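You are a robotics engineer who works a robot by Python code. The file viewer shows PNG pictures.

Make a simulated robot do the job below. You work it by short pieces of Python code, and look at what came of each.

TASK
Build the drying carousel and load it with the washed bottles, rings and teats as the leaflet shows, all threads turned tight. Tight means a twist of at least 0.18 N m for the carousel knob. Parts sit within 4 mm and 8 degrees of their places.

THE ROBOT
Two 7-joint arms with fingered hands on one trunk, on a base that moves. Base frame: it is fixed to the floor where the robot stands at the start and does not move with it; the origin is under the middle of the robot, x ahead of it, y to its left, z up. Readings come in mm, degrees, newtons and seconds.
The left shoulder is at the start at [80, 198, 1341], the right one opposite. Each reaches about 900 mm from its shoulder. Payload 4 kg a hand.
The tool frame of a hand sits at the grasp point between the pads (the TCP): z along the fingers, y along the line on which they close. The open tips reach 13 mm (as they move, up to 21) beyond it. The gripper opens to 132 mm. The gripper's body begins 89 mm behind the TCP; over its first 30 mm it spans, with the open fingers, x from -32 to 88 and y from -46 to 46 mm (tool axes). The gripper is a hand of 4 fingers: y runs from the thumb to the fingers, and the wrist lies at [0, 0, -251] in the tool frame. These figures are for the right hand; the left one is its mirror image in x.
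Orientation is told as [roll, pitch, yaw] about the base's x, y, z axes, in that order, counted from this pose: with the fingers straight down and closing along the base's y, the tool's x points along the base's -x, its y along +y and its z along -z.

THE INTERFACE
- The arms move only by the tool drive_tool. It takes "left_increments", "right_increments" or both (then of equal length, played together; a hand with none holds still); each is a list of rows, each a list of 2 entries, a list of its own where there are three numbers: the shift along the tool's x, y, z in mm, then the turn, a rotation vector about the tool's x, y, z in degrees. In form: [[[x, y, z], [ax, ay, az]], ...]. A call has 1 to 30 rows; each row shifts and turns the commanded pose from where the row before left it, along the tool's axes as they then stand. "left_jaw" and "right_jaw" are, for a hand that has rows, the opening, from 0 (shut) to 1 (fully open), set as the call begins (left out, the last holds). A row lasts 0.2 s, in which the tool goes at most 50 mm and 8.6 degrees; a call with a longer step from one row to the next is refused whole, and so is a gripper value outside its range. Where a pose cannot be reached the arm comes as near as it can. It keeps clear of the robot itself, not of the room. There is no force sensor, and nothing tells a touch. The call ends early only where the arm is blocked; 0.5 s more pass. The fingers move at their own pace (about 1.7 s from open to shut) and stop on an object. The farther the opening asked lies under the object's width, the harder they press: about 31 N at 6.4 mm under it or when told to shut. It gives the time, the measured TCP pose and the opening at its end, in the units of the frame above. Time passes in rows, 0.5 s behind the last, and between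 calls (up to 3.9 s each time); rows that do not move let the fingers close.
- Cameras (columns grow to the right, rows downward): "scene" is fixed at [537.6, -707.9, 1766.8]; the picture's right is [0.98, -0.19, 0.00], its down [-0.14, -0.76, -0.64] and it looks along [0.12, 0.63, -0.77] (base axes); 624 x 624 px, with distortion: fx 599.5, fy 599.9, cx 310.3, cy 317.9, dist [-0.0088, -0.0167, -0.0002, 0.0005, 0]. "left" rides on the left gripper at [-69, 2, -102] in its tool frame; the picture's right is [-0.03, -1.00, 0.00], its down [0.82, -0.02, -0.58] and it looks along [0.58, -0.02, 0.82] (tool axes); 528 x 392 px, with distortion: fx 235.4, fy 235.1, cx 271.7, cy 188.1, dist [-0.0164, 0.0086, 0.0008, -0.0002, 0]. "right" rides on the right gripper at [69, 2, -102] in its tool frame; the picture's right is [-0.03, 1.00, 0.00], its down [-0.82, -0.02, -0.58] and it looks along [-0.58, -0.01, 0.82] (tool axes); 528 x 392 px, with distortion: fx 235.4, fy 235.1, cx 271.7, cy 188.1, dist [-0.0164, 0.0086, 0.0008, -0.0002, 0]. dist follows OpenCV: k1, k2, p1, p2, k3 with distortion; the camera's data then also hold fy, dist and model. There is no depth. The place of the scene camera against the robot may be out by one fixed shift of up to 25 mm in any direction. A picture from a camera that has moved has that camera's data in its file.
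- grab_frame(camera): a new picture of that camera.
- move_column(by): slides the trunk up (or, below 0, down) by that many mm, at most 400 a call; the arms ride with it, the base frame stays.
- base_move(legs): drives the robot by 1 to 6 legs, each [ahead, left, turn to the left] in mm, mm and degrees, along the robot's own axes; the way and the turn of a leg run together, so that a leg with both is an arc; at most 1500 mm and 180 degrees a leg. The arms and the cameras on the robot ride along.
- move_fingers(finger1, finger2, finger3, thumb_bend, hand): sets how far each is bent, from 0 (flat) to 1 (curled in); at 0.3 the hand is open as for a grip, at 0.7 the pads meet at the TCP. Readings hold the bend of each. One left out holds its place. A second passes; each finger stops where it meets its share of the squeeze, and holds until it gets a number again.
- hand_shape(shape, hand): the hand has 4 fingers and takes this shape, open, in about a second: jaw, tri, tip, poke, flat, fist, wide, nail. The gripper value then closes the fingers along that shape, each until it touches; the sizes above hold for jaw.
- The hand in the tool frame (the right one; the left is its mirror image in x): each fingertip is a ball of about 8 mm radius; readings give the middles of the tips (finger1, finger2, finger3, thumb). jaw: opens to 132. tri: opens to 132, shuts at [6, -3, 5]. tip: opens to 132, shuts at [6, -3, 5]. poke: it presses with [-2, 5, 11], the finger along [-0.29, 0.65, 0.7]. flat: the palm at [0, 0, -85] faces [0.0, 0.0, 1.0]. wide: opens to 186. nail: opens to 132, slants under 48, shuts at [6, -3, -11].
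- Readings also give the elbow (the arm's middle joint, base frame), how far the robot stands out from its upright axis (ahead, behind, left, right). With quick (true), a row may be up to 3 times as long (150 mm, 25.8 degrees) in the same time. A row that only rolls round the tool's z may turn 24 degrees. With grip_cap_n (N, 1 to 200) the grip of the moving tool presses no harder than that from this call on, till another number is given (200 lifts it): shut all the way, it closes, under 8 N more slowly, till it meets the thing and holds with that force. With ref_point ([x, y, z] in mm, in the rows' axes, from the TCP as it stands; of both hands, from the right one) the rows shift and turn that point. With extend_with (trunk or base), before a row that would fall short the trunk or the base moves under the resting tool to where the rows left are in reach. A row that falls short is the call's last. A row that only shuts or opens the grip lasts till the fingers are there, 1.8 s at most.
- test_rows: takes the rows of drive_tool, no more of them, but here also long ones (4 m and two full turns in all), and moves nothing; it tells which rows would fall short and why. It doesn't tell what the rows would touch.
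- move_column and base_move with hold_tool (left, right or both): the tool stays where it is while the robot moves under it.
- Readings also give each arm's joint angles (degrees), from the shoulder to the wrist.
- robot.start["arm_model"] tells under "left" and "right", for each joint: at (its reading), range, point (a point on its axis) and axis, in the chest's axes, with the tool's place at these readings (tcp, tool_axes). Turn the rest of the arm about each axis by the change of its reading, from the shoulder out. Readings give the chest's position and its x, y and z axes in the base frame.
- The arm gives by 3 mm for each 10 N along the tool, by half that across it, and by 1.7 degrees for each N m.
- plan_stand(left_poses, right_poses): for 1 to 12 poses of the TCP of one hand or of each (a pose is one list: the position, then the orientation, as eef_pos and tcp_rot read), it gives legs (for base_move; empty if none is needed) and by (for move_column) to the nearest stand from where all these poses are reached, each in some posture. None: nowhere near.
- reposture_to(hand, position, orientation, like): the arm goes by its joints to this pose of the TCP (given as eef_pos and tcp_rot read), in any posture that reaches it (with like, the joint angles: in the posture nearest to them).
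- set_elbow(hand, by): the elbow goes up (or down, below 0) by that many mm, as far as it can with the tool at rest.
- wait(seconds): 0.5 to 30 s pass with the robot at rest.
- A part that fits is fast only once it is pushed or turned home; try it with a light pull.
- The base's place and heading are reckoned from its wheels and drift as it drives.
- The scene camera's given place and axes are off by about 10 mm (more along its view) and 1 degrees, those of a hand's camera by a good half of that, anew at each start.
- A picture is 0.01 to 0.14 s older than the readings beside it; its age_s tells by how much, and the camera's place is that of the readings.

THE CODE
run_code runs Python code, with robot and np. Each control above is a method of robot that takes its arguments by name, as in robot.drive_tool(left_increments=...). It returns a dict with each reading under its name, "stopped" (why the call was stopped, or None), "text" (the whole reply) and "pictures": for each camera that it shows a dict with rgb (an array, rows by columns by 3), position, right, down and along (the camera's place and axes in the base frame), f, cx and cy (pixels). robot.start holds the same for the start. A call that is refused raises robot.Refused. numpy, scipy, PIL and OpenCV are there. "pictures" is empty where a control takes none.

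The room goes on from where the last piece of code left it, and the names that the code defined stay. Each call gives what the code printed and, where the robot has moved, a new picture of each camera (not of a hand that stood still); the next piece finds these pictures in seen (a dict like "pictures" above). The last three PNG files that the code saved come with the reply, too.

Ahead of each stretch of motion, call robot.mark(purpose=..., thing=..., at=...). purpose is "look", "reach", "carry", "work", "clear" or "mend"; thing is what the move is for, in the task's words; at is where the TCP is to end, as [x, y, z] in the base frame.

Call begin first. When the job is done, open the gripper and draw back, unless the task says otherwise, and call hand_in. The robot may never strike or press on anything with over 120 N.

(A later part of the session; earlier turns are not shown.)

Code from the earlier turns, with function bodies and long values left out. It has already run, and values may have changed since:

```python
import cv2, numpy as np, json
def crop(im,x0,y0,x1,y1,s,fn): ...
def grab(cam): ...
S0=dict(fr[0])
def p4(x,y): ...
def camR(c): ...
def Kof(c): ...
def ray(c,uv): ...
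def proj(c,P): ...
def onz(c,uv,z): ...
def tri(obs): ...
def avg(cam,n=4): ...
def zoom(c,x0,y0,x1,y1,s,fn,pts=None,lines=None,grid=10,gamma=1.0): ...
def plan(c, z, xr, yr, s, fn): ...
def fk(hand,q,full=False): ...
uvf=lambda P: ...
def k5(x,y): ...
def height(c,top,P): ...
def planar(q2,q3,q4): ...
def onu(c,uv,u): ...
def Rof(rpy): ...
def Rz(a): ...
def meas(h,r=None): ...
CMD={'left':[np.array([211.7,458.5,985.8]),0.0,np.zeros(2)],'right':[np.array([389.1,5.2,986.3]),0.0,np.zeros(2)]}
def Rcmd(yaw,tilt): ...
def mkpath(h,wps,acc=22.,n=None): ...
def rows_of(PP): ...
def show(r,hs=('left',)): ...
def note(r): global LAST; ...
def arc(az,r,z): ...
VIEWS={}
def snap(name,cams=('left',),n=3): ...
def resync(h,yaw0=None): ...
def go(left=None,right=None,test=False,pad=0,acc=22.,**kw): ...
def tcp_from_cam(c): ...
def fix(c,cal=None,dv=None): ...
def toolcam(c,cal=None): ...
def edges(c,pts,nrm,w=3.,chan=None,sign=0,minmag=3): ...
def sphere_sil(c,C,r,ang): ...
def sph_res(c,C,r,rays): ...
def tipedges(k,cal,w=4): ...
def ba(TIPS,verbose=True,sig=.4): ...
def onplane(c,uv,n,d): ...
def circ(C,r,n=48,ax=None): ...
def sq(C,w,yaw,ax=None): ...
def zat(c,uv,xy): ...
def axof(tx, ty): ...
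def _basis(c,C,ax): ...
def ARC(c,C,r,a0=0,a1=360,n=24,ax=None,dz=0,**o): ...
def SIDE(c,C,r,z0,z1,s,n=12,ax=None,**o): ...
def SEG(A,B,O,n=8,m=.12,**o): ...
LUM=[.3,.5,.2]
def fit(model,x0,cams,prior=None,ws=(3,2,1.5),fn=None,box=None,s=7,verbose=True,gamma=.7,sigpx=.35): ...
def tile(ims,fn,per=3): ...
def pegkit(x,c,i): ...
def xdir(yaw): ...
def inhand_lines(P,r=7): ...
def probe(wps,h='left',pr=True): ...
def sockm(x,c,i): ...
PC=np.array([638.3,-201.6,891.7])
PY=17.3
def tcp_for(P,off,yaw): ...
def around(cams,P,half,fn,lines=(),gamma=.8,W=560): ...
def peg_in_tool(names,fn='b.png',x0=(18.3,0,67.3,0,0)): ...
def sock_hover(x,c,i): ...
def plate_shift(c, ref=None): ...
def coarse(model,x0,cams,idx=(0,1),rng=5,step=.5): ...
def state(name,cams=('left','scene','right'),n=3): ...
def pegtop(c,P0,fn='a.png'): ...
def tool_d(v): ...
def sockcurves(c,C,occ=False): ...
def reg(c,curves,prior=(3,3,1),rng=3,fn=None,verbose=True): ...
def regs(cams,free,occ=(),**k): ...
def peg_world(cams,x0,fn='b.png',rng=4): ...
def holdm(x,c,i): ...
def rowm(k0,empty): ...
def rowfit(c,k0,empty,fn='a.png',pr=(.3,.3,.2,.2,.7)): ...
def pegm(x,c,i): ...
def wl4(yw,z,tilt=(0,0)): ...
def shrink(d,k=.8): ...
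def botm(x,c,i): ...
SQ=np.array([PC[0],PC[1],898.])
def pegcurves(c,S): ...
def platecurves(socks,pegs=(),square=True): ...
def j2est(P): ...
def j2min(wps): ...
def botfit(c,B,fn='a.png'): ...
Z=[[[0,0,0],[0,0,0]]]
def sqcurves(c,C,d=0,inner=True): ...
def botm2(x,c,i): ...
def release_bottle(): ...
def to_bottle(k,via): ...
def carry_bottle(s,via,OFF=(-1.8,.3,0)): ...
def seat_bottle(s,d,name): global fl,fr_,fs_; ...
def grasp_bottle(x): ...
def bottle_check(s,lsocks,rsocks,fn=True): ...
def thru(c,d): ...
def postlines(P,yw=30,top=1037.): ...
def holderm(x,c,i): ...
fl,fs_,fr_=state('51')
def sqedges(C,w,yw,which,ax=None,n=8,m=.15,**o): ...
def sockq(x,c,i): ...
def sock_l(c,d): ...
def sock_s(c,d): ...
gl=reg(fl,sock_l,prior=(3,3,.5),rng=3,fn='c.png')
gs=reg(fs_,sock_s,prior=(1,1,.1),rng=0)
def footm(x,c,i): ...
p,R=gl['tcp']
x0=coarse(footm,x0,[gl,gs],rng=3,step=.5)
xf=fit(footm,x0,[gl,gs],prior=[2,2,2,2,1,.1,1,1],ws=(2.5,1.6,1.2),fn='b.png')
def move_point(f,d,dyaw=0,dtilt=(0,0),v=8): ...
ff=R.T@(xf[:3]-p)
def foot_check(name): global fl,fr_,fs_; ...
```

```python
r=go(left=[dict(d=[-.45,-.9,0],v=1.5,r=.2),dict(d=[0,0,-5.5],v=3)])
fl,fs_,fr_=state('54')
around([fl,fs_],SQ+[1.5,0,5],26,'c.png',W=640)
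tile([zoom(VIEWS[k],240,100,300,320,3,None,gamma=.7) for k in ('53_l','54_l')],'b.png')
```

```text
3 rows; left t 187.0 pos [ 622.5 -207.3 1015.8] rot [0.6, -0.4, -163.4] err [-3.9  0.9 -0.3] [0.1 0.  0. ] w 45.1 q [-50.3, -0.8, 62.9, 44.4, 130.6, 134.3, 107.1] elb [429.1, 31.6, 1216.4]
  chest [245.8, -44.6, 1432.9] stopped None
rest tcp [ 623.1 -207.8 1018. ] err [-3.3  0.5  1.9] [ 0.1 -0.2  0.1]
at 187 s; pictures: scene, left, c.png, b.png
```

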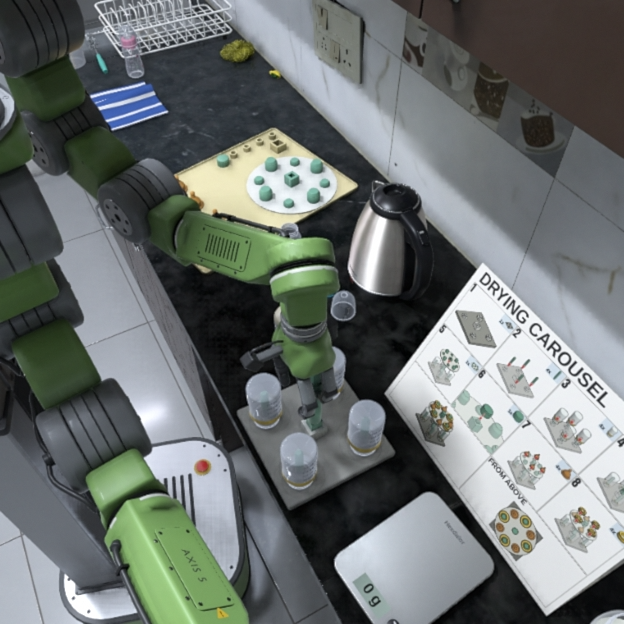

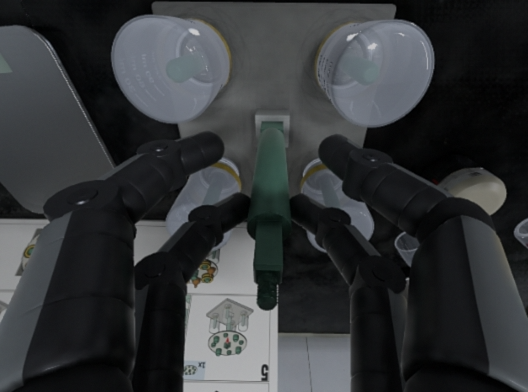

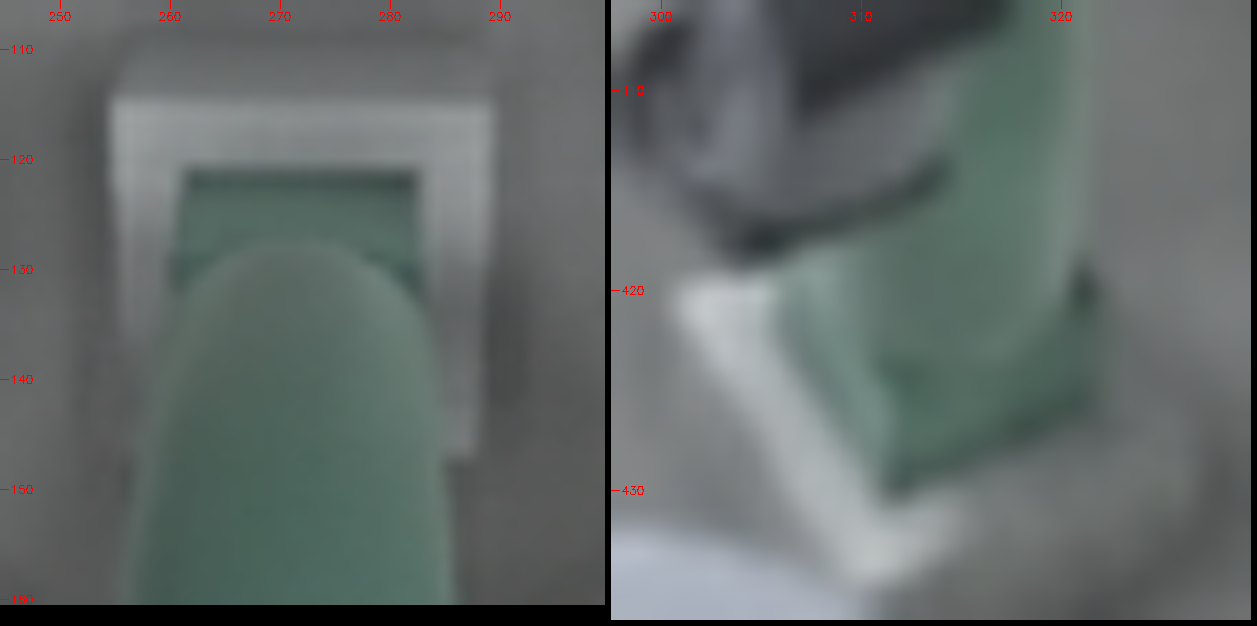

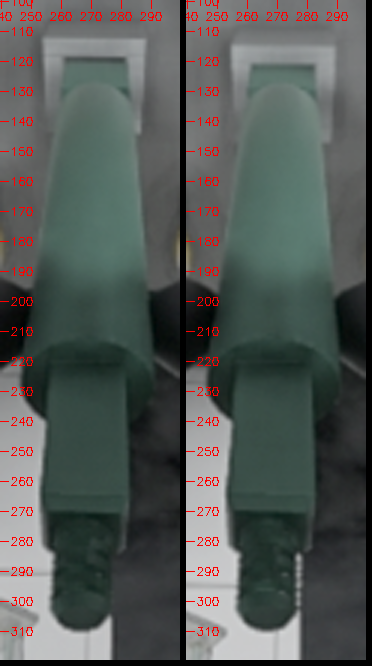

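```python
robot.mark(purpose='work',thing='centre post (push home)',at=[623,-208,1000])
r=go(left=[dict(d=[0,0,-22],v=5)])
fl,fs_,fr_=state('55'); print(r['left_fingertips'])
around([fl,fs_],SQ+[1.5,0,5],26,'c.png',W=640)
tile([zoom(VIEWS[k],240,100,300,330,3,None,gamma=.7) for k in ('54_l','55_l')],'b.png')
```

```text
5 rows; left t 188.3 pos [ 623.2 -208.   997.7] rot [0.7, 0.1, -163.3] err [-3.2  0.2  3.6] [ 0.2 -0.5  0.1] w 45.1 q [-50.4, -0.4, 59.3, 45.7, 132.9, 130.7, 109.6] elb [427.4, 32.4, 1207.1]
  chest [244.9, -43.6, 1432.7] stopped None
rest tcp [ 621.3 -207.9  999. ] err [-5.1  0.4  4.9] [ 0.  -0.4  0. ]
[[-18.5, 30.9, 5.1], [18.0, 16.5, 7.2], [18.2, -17.2, 7.2], [-17.9, -29.7, 5.3]]
at 188 s; pictures: scene, left, c.png, b.png
```

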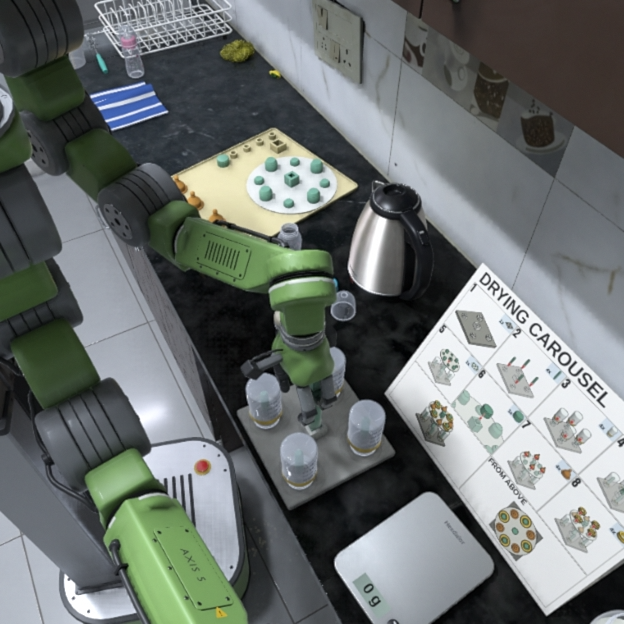

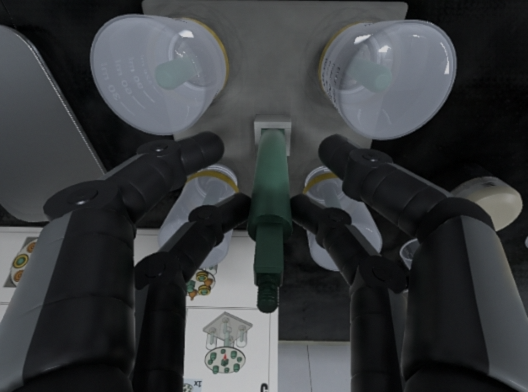

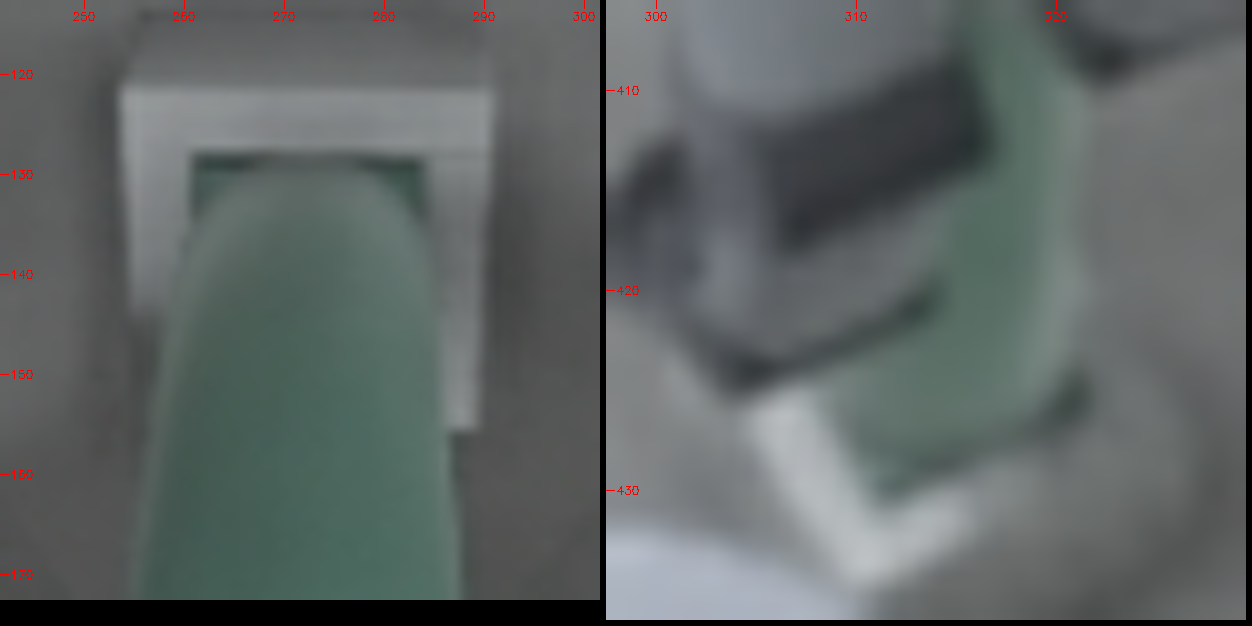

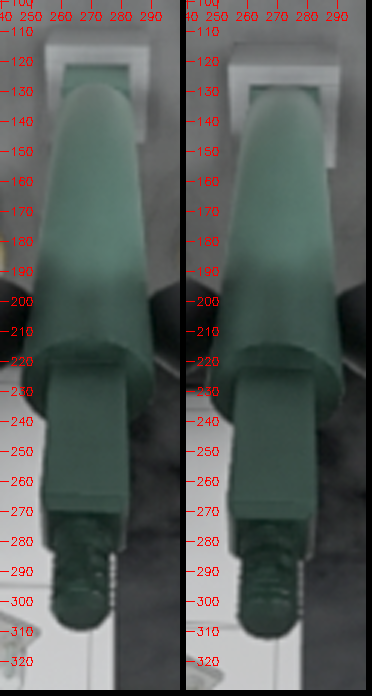

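```python
r=go(left=[dict(d=[0,0,-2.5],v=3)])
r=go(left=[dict(d=[0,0,9],v=4)])
fl,fs_,fr_=state('56')
tile([zoom(VIEWS[k],245,110,300,165,9,None,gamma=.7) for k in ('55_l','56_l')],'b.png')
plate_shift(fs_);
```

```text
1 rows; left t 189.0 pos [ 623.7 -207.2  998.1] rot [0.8, 0.2, -163.3] err [-2.7  1.   6.5] [ 0.1 -0.6  0.1] w 45.1 q [-50.4, -0.4, 59.0, 45.9, 132.9, 130.3, 109.9] elb [427.4, 32.4, 1207.1]
  chest [244.4, -43.5, 1432.6] stopped None
3 rows; left t 189.9 pos [ 623.5 -207.5 1000.5] rot [0.5, -0.3, -163.3] err [-2.9  0.7 -0.1] [ 0.2 -0.1  0.1] w 45.1 q [-50.3, -0.4, 59.6, 45.5, 132.5, 131.5, 109.0] elb [425.9, 31.6, 1209.8]
  chest [246.1, -46.0, 1433.6] stopped None
rest tcp [ 623.9 -206.9  999.6] err [-2.5  1.4 -1. ] [ 0.3 -0.2  0. ]
fit [ 636.94 -201.28   17.35  201.31] sd [0.13 0.21 0.1  0.28] [(52, 0.08)]
at 190 s; pictures: scene, b.png
```

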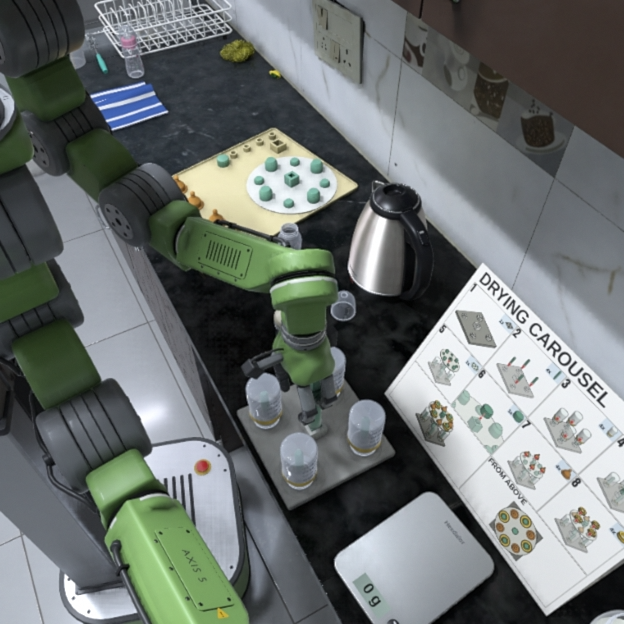

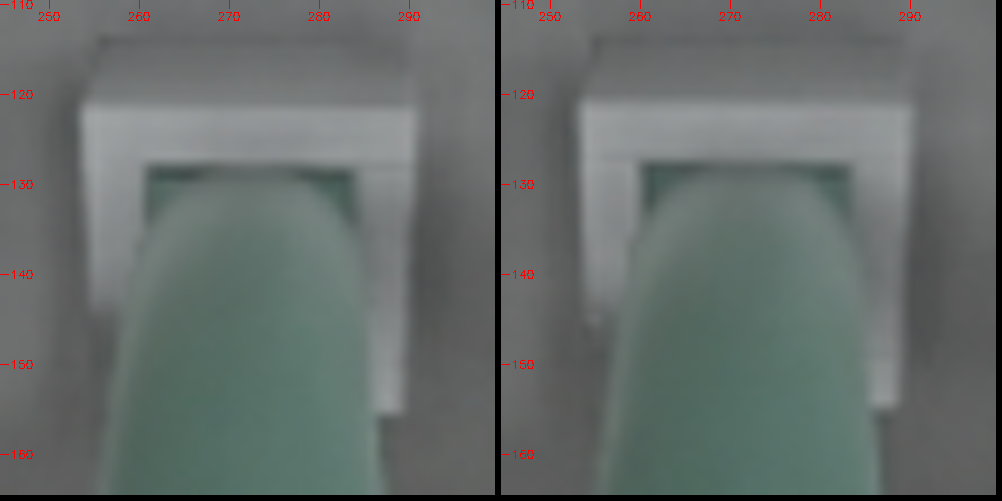

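```python
def ketm(x,c,i):
    C=np.array([x[0],x[1],0.]); return [ARC(c,C,x[2],-70,70,24,dz=x[3],mag=10)]
cs=[fix(VIEWS[k]) for k in ('0_s','33_l','39_l','42_l','45_l')]
xk=fit(ketm,coarse(ketm,[860,143,76,880],cs,rng=10,step=2),cs,prior=[8,8,4,6],ws=(5,3,2))
K=xk[:2]; L=[circ([*K,z],r_) for z,r_ in ((xk[3],xk[2]),(950,71),(1000,60),(1055,46))]
tile([zoom(cs[0],335,170,445,305,4,None,lines=[proj(cs[0],l) for l in L],gamma=.7),zoom(cs[1],260,250,420,392,4,None,lines=[proj(cs[1],l) for l in L],gamma=.7),zoom(VIEWS['9a_l'],170,200,330,392,3,None,lines=[proj(fix(VIEWS['9a_l']),l) for l in L],gamma=.7)],'a.png')
print('spout',tri([(fix(VIEWS['9a_l']),np.array([274,306.])),(fix(S0),np.array([372.5,181.5]))]))
def hubm(x,c,i): return sqedges(x[:3],x[4],x[3],range(4),mag=3,w=2)+sqedges(x[:3],x[5],x[3],range(4),chan=LUM,sign=1,mag=6)
cs=[fix(VIEWS[k]) for k in ('39_l','48_l','49_l','33_l')]
xh=fit(hubm,[720,474,891,30,24,12.5],cs,prior=[2,2,2,2,1,1],ws=(3,2,1.5),fn='b.png')
tr=30*np.array([np.sin(np.radians(69.5)),-np.cos(np.radians(69.5))]); Rr=Rcmd(69.5,tr)
for cam in ([520,-515,1040],[505,-555,1040],[490,-595,1035]):
    Tr=np.array(cam)-Rr@[69,2,-102]; print(Tr,end=' '); probe([dict(p=Tr,yaw=69.5,tilt=tr)],'right')
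```

```text
fit [863.56 139.95  80.47 882.79] sd [0.39 0.34 0.31 0.36] [(19, 0.26), (24, 0.33), (24, 0.13), (24, 0.18), (24, 0.9)]
spout (array([ 834.1,  230.6, 1013.8]), [array([18.6, 26.9]), array([-6.2,  9.9])])
Traceback (most recent call last):
  File "code90", line 10, in <module>
    xh=fit(hubm,[720,474,891,30,24,12.5],cs,prior=[2,2,2,2,1,1],ws=(3,2,1.5),fn='b.png')
  File "code23", line 21, in fit
    cv=model(x,c,i); m=[]
  File "code90", line 8, in hubm
    def hubm(x,c,i): return sqedges(x[:3],x[4],x[3],range(4),mag=3,w=2)+sqedges(x[:3],x[5],x[3],range(4),chan=LUM,sign=1,mag=6)
                            ~~~~~~~^^^^^^^^^^^^^^^^^^^^^^^^^^^^^^^^^^^^
TypeError: sqedges() got multiple values for argument 'w'
at 190 s; pictures: a.png
```

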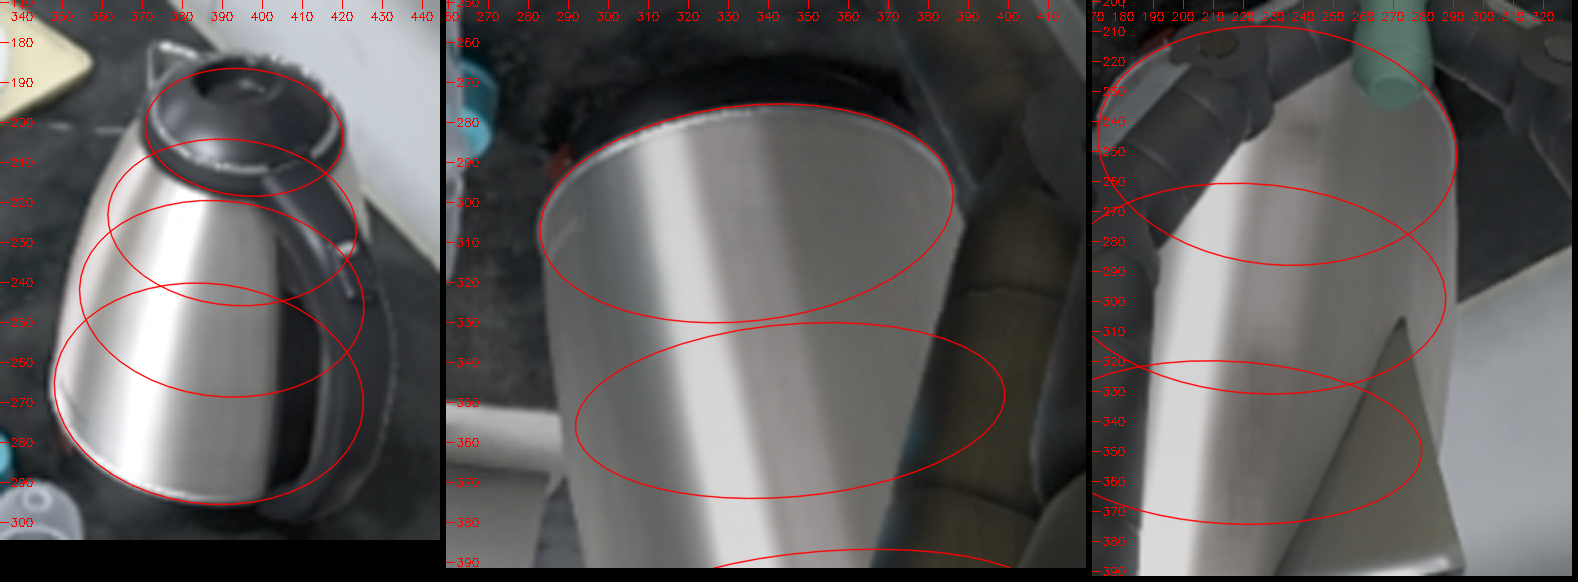

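```python
def hubm(x,c,i): return sqedges(x[:3],x[4],x[3],range(4),mag=3)+sqedges(x[:3],x[5],x[3],range(4),chan=LUM,sign=1,mag=6)
cs=[fix(VIEWS[k]) for k in ('39_l','48_l','49_l','33_l')]
for c in cs: fit(hubm,coarse(hubm,[720,474,891,30,24,12.5],[c],rng=3),[c],prior=[2,2,.01,2,1,1],ws=(2,1.5))
xh=fit(hubm,[720,474,891,30,24,12.5],cs,prior=[2,2,2,2,1,1],ws=(3,2,1.5),fn='b.png')
tr=30*np.array([np.sin(np.radians(69.5)),-np.cos(np.radians(69.5))]); Rr=Rcmd(69.5,tr)
for cam in ([520,-515,1040],[505,-555,1040],[490,-595,1035]):
    Tr=np.array(cam)-Rr@[69,2,-102]; print(Tr,end=' '); probe([dict(p=Tr,yaw=69.5,tilt=tr)],'right')
```

```text
fit [720.64 472.75 891.    29.58  26.18  12.5 ] sd [0.07 0.07 0.01 0.59 0.14 0.13] [(63, 0.08)]
fit [720.08 473.13 891.    30.34  26.28  12.63] sd [0.07 0.07 0.01 0.6  0.16 0.12] [(60, 0.12)]
fit [720.35 472.67 891.    30.54  26.37  12.59] sd [0.05 0.06 0.01 0.49 0.11 0.11] [(64, 0.11)]
fit [721.47 474.21 891.    29.46  26.47  12.82] sd [0.05 0.05 0.01 0.46 0.11 0.09] [(64, 0.09)]
fit [719.87 473.21 891.7   30.16  26.3   12.64] sd [0.06 0.04 0.1  0.36 0.08 0.09] [(63, 0.25), (60, 0.26), (64, 0.24), (40, 0.26)]
[ 560.7 -412.   986.2] OK
[ 545.7 -452.   986.2] OK
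[ 530.7 -492.   981.2] OK
at 190 s; pictures: scene, b.png
```

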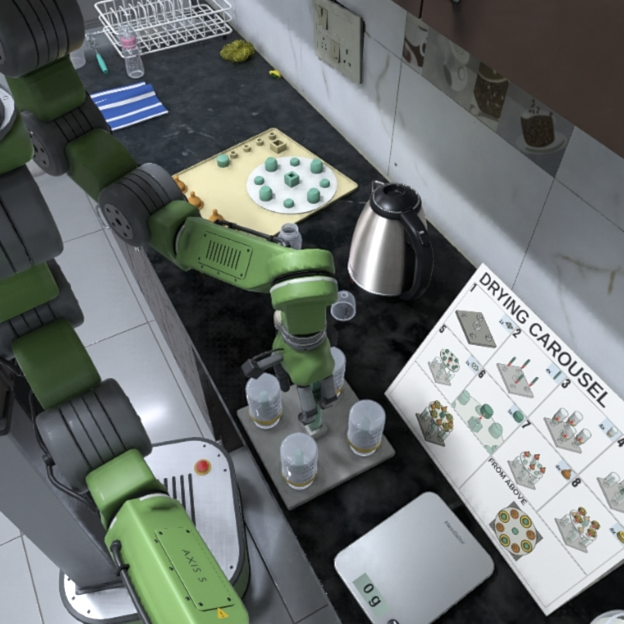

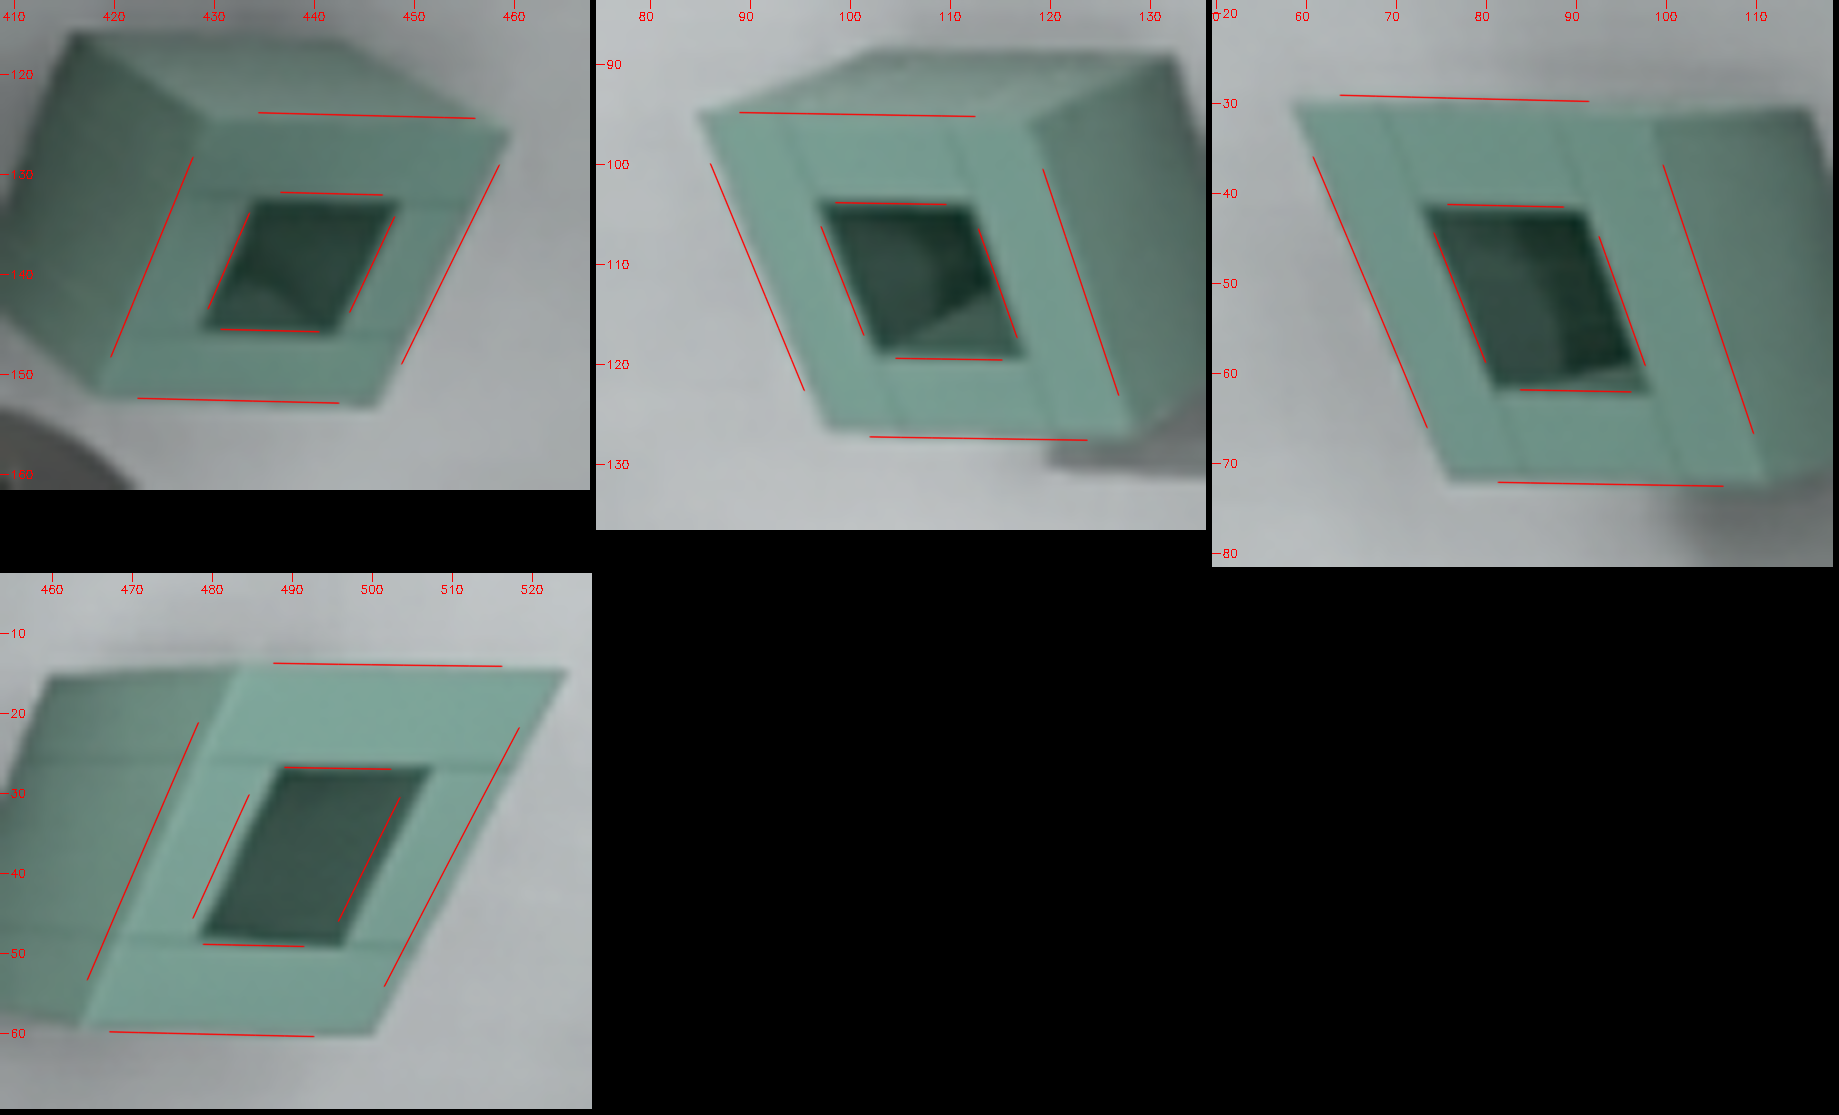

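```python
robot.mark(purpose='clear',thing='centre post',at=[623,-208,1072])
note(robot.drive_tool(left_increments=Z,left_jaw=0.36))
HUB=np.array([720.3,473.2,891.5]); yawp=-150
T=tcp_for(HUB-[0,0,10.5],[18,0,5],yawp); p0=CMD['left'][0]
robot.mark(purpose='reach',thing='carousel disc',at=T.round().tolist())
w=[dict(p=[p0[0]-4,p0[1]-1,1076],v=28,r=10,tilt=[0,0]),dict(p=[665,-80,1070],r=60),dict(p=[690,60,1020],r=70,yaw=-157),dict(p=[692,280,1000],r=70,v=40,yaw=yawp),dict(p=T+[1,-8,55],r=30),dict(p=T+[1.5,-2,28])]
Tr=np.array([510,-540,1040])-Rr@[69,2,-102]
print(j2min(w)); r=go(left=w,right=[dict(p=Tr,yaw=69.5,tilt=tr)])
fl,fs_,fr_=state('57')
x=fit(hubm,coarse(hubm,[*HUB,30,26.3,12.6],[fl],rng=4),[fl],prior=[3,3,1,2,.1,.1],ws=(2,1.5),fn='b.png'); p,R=fl['tcp']; print(R.T@(x[:3]-p))
around([fs_,fr_],np.array([*PC[:2],1020]),50,'a.png',W=640,lines=postlines(PC+[0,0,0],17.5,1049.5)[2:5])
```

```text
(np.float64(-21.2), array([ 690.,  113., 1015.]))
21 rows; left t 196.7 pos [706.2 464.  918.2] rot [-0.1, 0.3, -150.2] err [-0.   1.8  4.2] [ 0.2 -0.2 -0.2] w 47.8 q [38.9, 7.5, 50.2, 32.0, 145.1, 108.7, 45.9] elb [466.8, 269.6, 1206.9]
right t 196.7 pos [ 550.8 -436.6  985.3] rot [0.0, -29.7, 69.1] err [ 0.1  0.4 -0.9] [-0.3  0.1 -0.4] w 131.7 q [60.1, -32.5, 78.1, 52.0, 139.8, 154.1, -97.2] elb [352.3, -287.2, 1198.6]
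  chest [246.1, -42.3, 1431.9] stopped None
rest tcp [704.7 463.4 916.6] err [-1.5  1.2  2.6] [ 0.2 -0.1 -0.3]
fit [720.66 473.15 890.48  29.26  26.27  12.56] sd [0.34 0.22 0.56 0.58 0.09 0.08] [(64, 0.16)]
[18.6 -0.5 26.2]
at 197 s; pictures: scene, right, left, b.png, a.png
```

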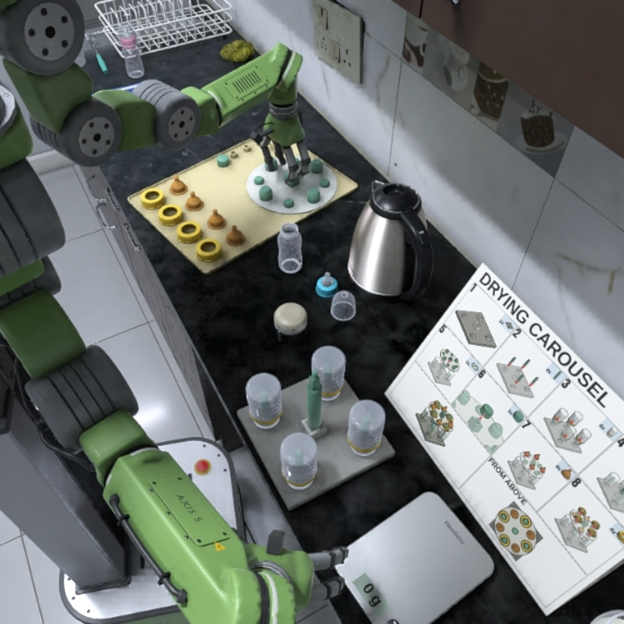

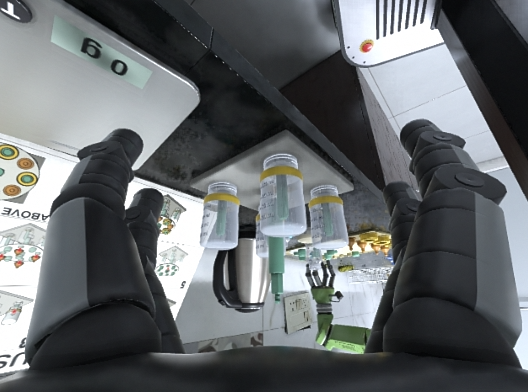

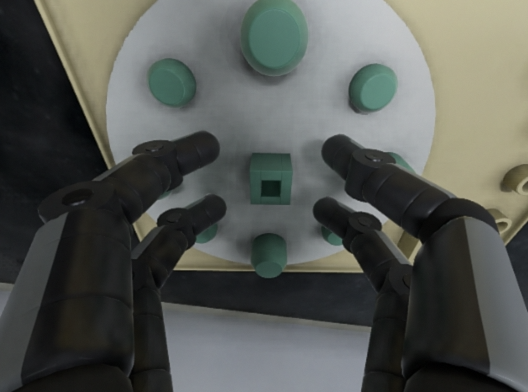

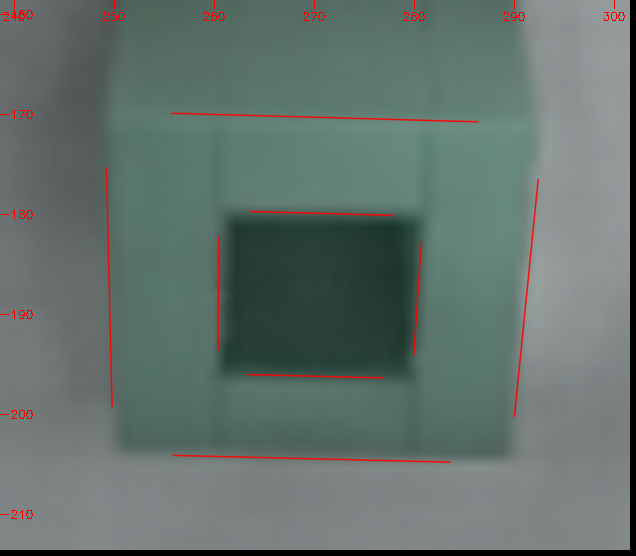

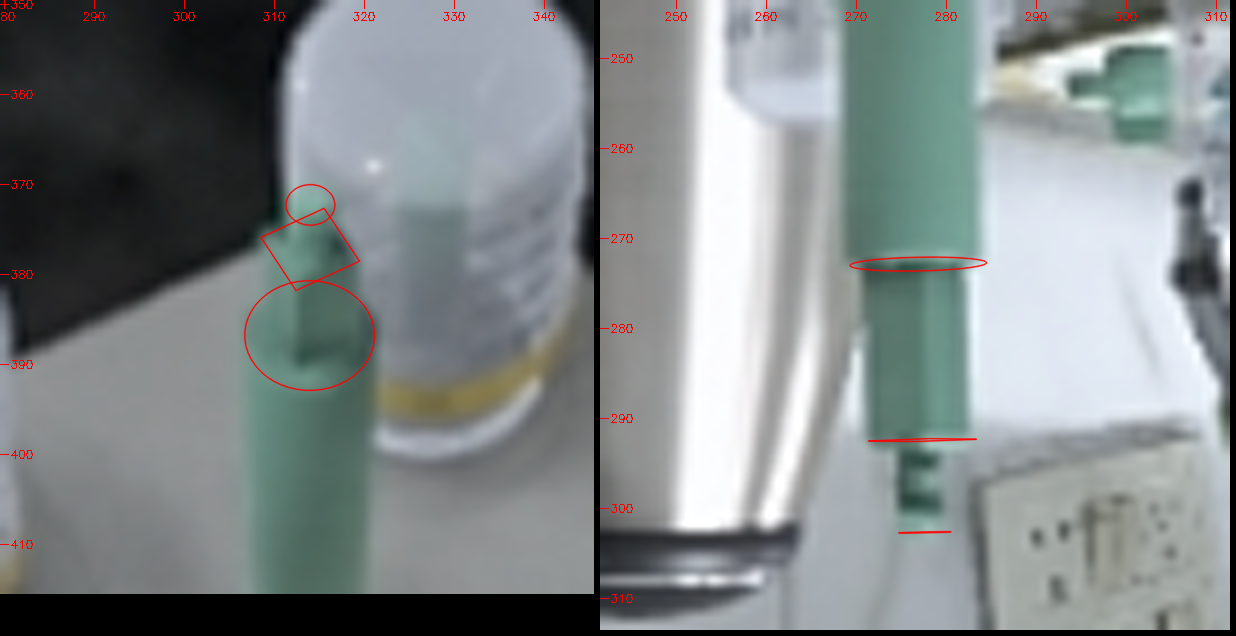

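```python
print(CMD)
fl,fs_,fr_=state('d0')
print(fl['tcp'])
```

```text
{'left': [array([706.2, 462.2, 914. ]), np.float64(-150.0), array([0., 0.])], 'right': [array([ 550.7, -437. ,  986.2]), np.float64(69.5), array([ 28.1, -10.5])]}
rest tcp [704.7 463.4 916.6] err [-1.5  1.2  2.6] [ 0.2 -0.1 -0.3]
(array([704.7, 463.4, 916.6]), array([[ 0.9,  0.5,  0. ],
       [ 0.5, -0.9,  0. ],
       [ 0. , -0. , -1. ]]))
at 197 s; pictures: none, as the robot has not moved
```

```python
zoom(fl,0,0,528,392,2,'a.png',grid=50); zoom(fs_,0,0,624,624,2,'b.png',grid=50); zoom(fr_,0,0,528,392,2,'c.png',grid=50)
```

```text
at 197 s; pictures: a.png, b.png, c.png
```

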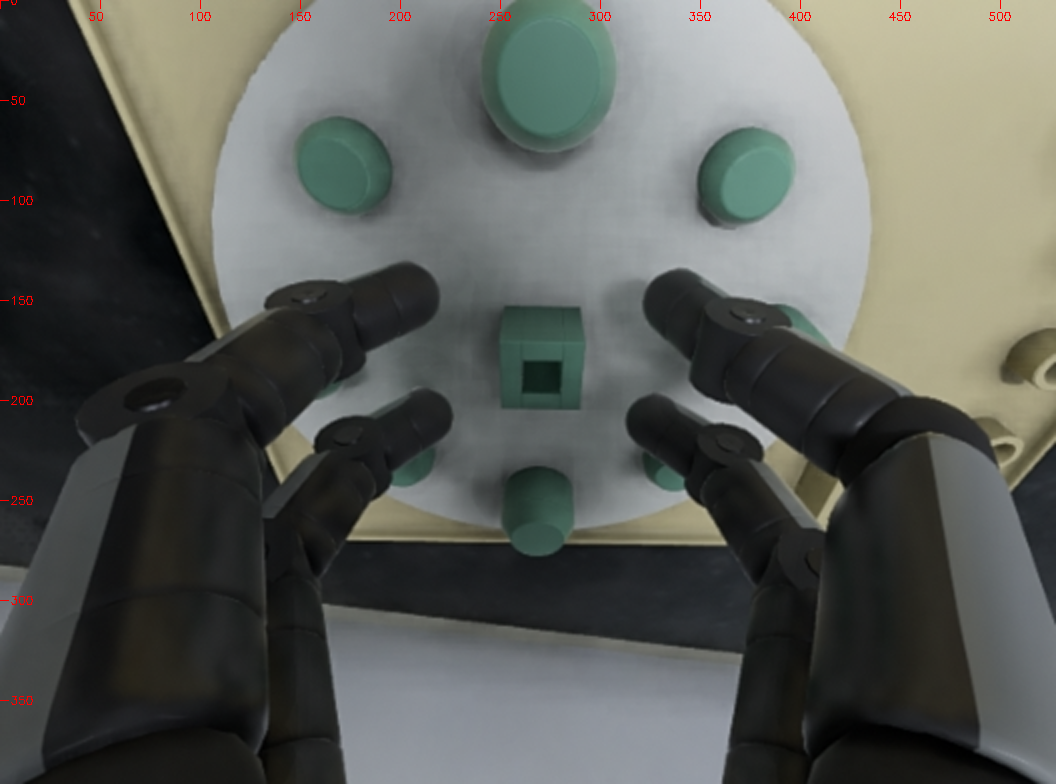

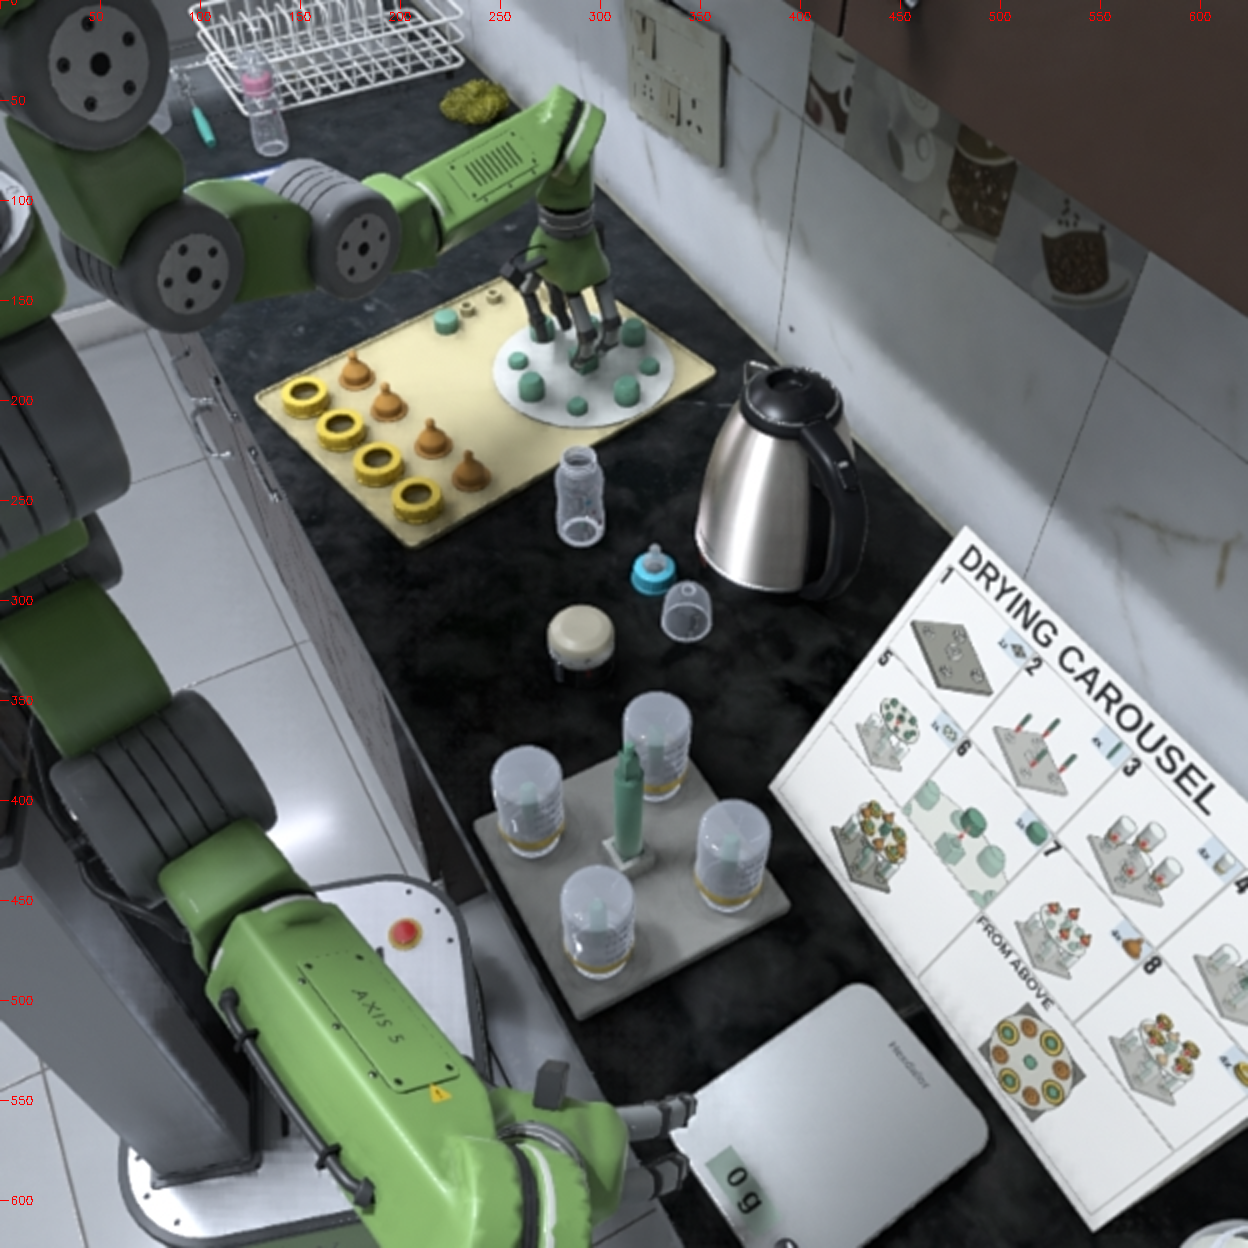

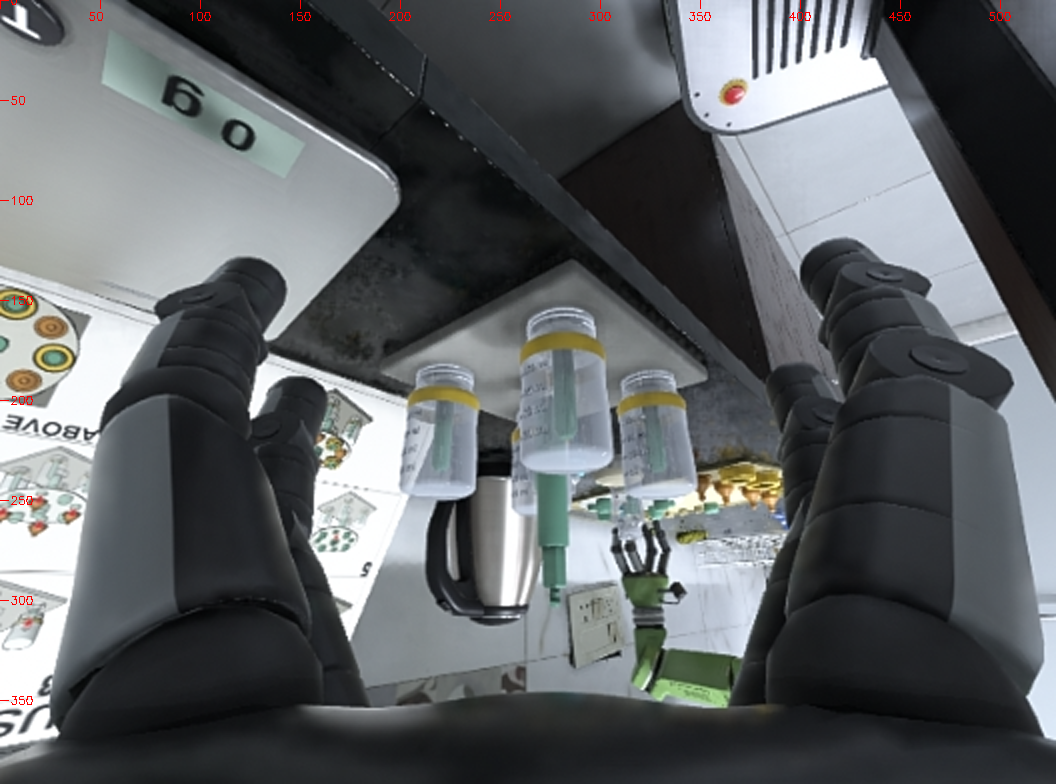

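```python
robot.mark(purpose='reach',thing='disc',at=[705,463.5,886])
go(left=[dict(d=[0,0,-30],v=14)])
r=note(robot.move_fingers(finger2=0.72,finger3=0.72,hand='left')); print(r['text'])
fl,fs_,fr_=state('d1')
```

```text
3 rows; left t 197.6 pos [704.1 461.1 887.3] rot [-0.1, 0.2, -150.2] err [-2.1 -1.1  3.3] [ 0.2 -0.1 -0.2] w 47.8 q [38.8, 9.7, 44.6, 31.3, 147.7, 103.2, 48.5] elb [467.3, 271.3, 1199.3]
  chest [246.3, -42.1, 1432.0] stopped None
time: 198.6
left_eef_pos: [703.6, 460.9, 887.3]
left_tcp_rot: [-0.1, 0.3, -150.2]
left_grip_width: 49.0
left_shape: fingers
left_bend: [0.55, 0.64, 0.63, 0.55]
left_fingertips: [[-18.5, 31.8, 5.0], [17.9, 17.7, 7.1], [18.1, -18.9, 6.8], [-17.7, -32.2, 5.2]]
left_joint angles: [38.9, 9.6, 44.7, 31.5, 147.7, 103.2, 48.5]
left_elbow: [464.7, 268.9, 1200.2]
right_eef_pos: [550.7, -436.7, 985.5]
right_tcp_rot: [0.0, -29.6, 69.2]
right_grip_width: 131.7
right_shape: jaw
right_bend: [0.3, 0.3, 0.3, 0.3]
right_fingertips: [[18.0, 73.8, 5.2], [-18.2, 74.0, 3.6], [-17.5, -74.7, 5.4], [18.0, -74.3, 5.1]]
right_joint angles: [60.1, -32.6, 78.1, 52.1, 139.8, 154.1, -97.2]
right_elbow: [352.3, -287.2, 1198.6]
trunk travel left (down, up): [-842.0, -3.0]
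robot x, y, heading: [244.2, -41.4, 0.4]
stands out: [517.0, 275.0, 567.0, 571.0]
chest position: [245.9, -42.4, 1432.0]
chest axes: [[1.0, 0.0013, -0.0013], [-0.0013, 1.0, -0.0001], [0.0013, 0.0001, 1.0]]
rest tcp [704.2 462.2 888.5] err [-2.  -0.   4.5] [ 0.1 -0.2 -0.3]
at 199 s; pictures: scene, left
```

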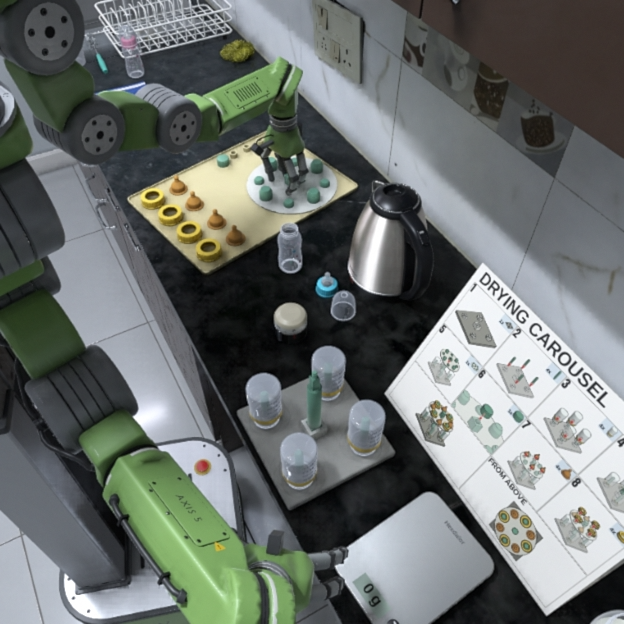

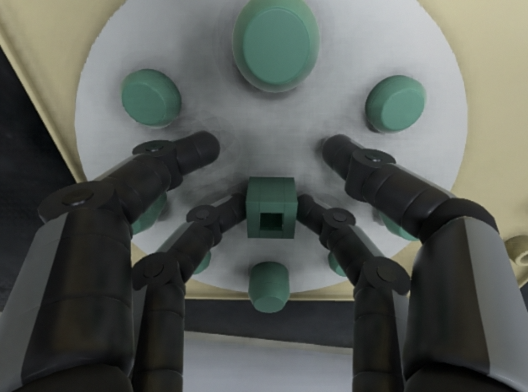

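```python
print(VIEWS.keys() if isinstance(VIEWS,dict) else type(VIEWS))
zoom(fl,200,150,340,270,8,'a.png')
x=fit(hubm,[720.3,473.2,891.5,30,26.3,12.6],[fl],prior=[3,3,.1,2,2,2],fn='b.png')
p,R=fl['tcp']; print(R.T@(x[:3]-p))
```

```text
dict_keys(['0_s', '0_r', '0_l', '1_l', '1_r', '1_s', '2_l', '2_r', '2_s', '3_l', '3_r', '4_l', '4_r', '4_s', '5_l', '5_r', '5_s', '6_l', '6_s', '7_l', '7_s', '8_l', '8_s', '9a_l', '9a_s', '9_l', '9_s', '9_r', '10_l', '10_s', '10_r', '11_l', '11_s', '11_r', '12_l', '12_s', '12_r', '13_l', '13_s', '13_r', '14_l', '14_s', '14_r', '15_l', '15_s', '15_r', '16_l', '16_s', '16_r', '17_l', '17_s', '17_r', '18_l', '18_s', '18_r', '19_l', '19_s', '19_r', '20_l', '20_s', '20_r', '21_l', '21_s', '21_r', '22_l', '22_s', '22_r', '23_l', '23_s', '23_r', '24_l', '24_s', '24_r', '25_l', '25_s', '25_r', '26_l', '26_s', '26_r', '27_l', '27_s', '27_r', '28_l', '28_s', '28_r', '29_l', '29_s', '29_r', '30_l', '30_s', '30_r', '31_l', '31_s', '31_r', '32_l', '32_s', '32_r', '33_l', '33_s', '33_r', '34_l', '34_s', '34_r', '35_l', '35_s', '35_r', '36_l', '36_s', '36_r', '37_l', '37_s', '37_r', '38_l', '38_s', '38_r', '39_l', '39_s', '39_r', '40_l', '40_s', '40_r', '41_l', '41_s', '41_r', '42_l', '42_s', '42_r', '43_l', '43_s', '43_r', '44_l', '44_s', '44_r', '45_l', '45_s', '45_r', '46_l', '46_s', '46_r', '47_l', '47_s', '47_r', '48_l', '48_s', '48_r', '49_l', '49_s', '49_r', '50_l', '50_s', '50_r', '51_l', '51_s', '51_r', '52_l', '52_s', '52_r', '53_l', '53_s', '53_r', '54_l', '54_s', '54_r', '55_l', '55_s', '55_r', '56_l', '56_s', '56_r', '57_l', '57_s', '57_r', 'd0_l', 'd0_s', 'd0_r', 'd1_l', 'd1_s', 'd1_r'])
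fit [720.76 472.58 891.5   29.59  26.12  11.8 ] sd [0.1  0.07 0.1  0.42 0.1  0.11] [(61, 0.11)]
[19.5 -0.8 -2.9]
at 199 s; pictures: a.png, b.png
```

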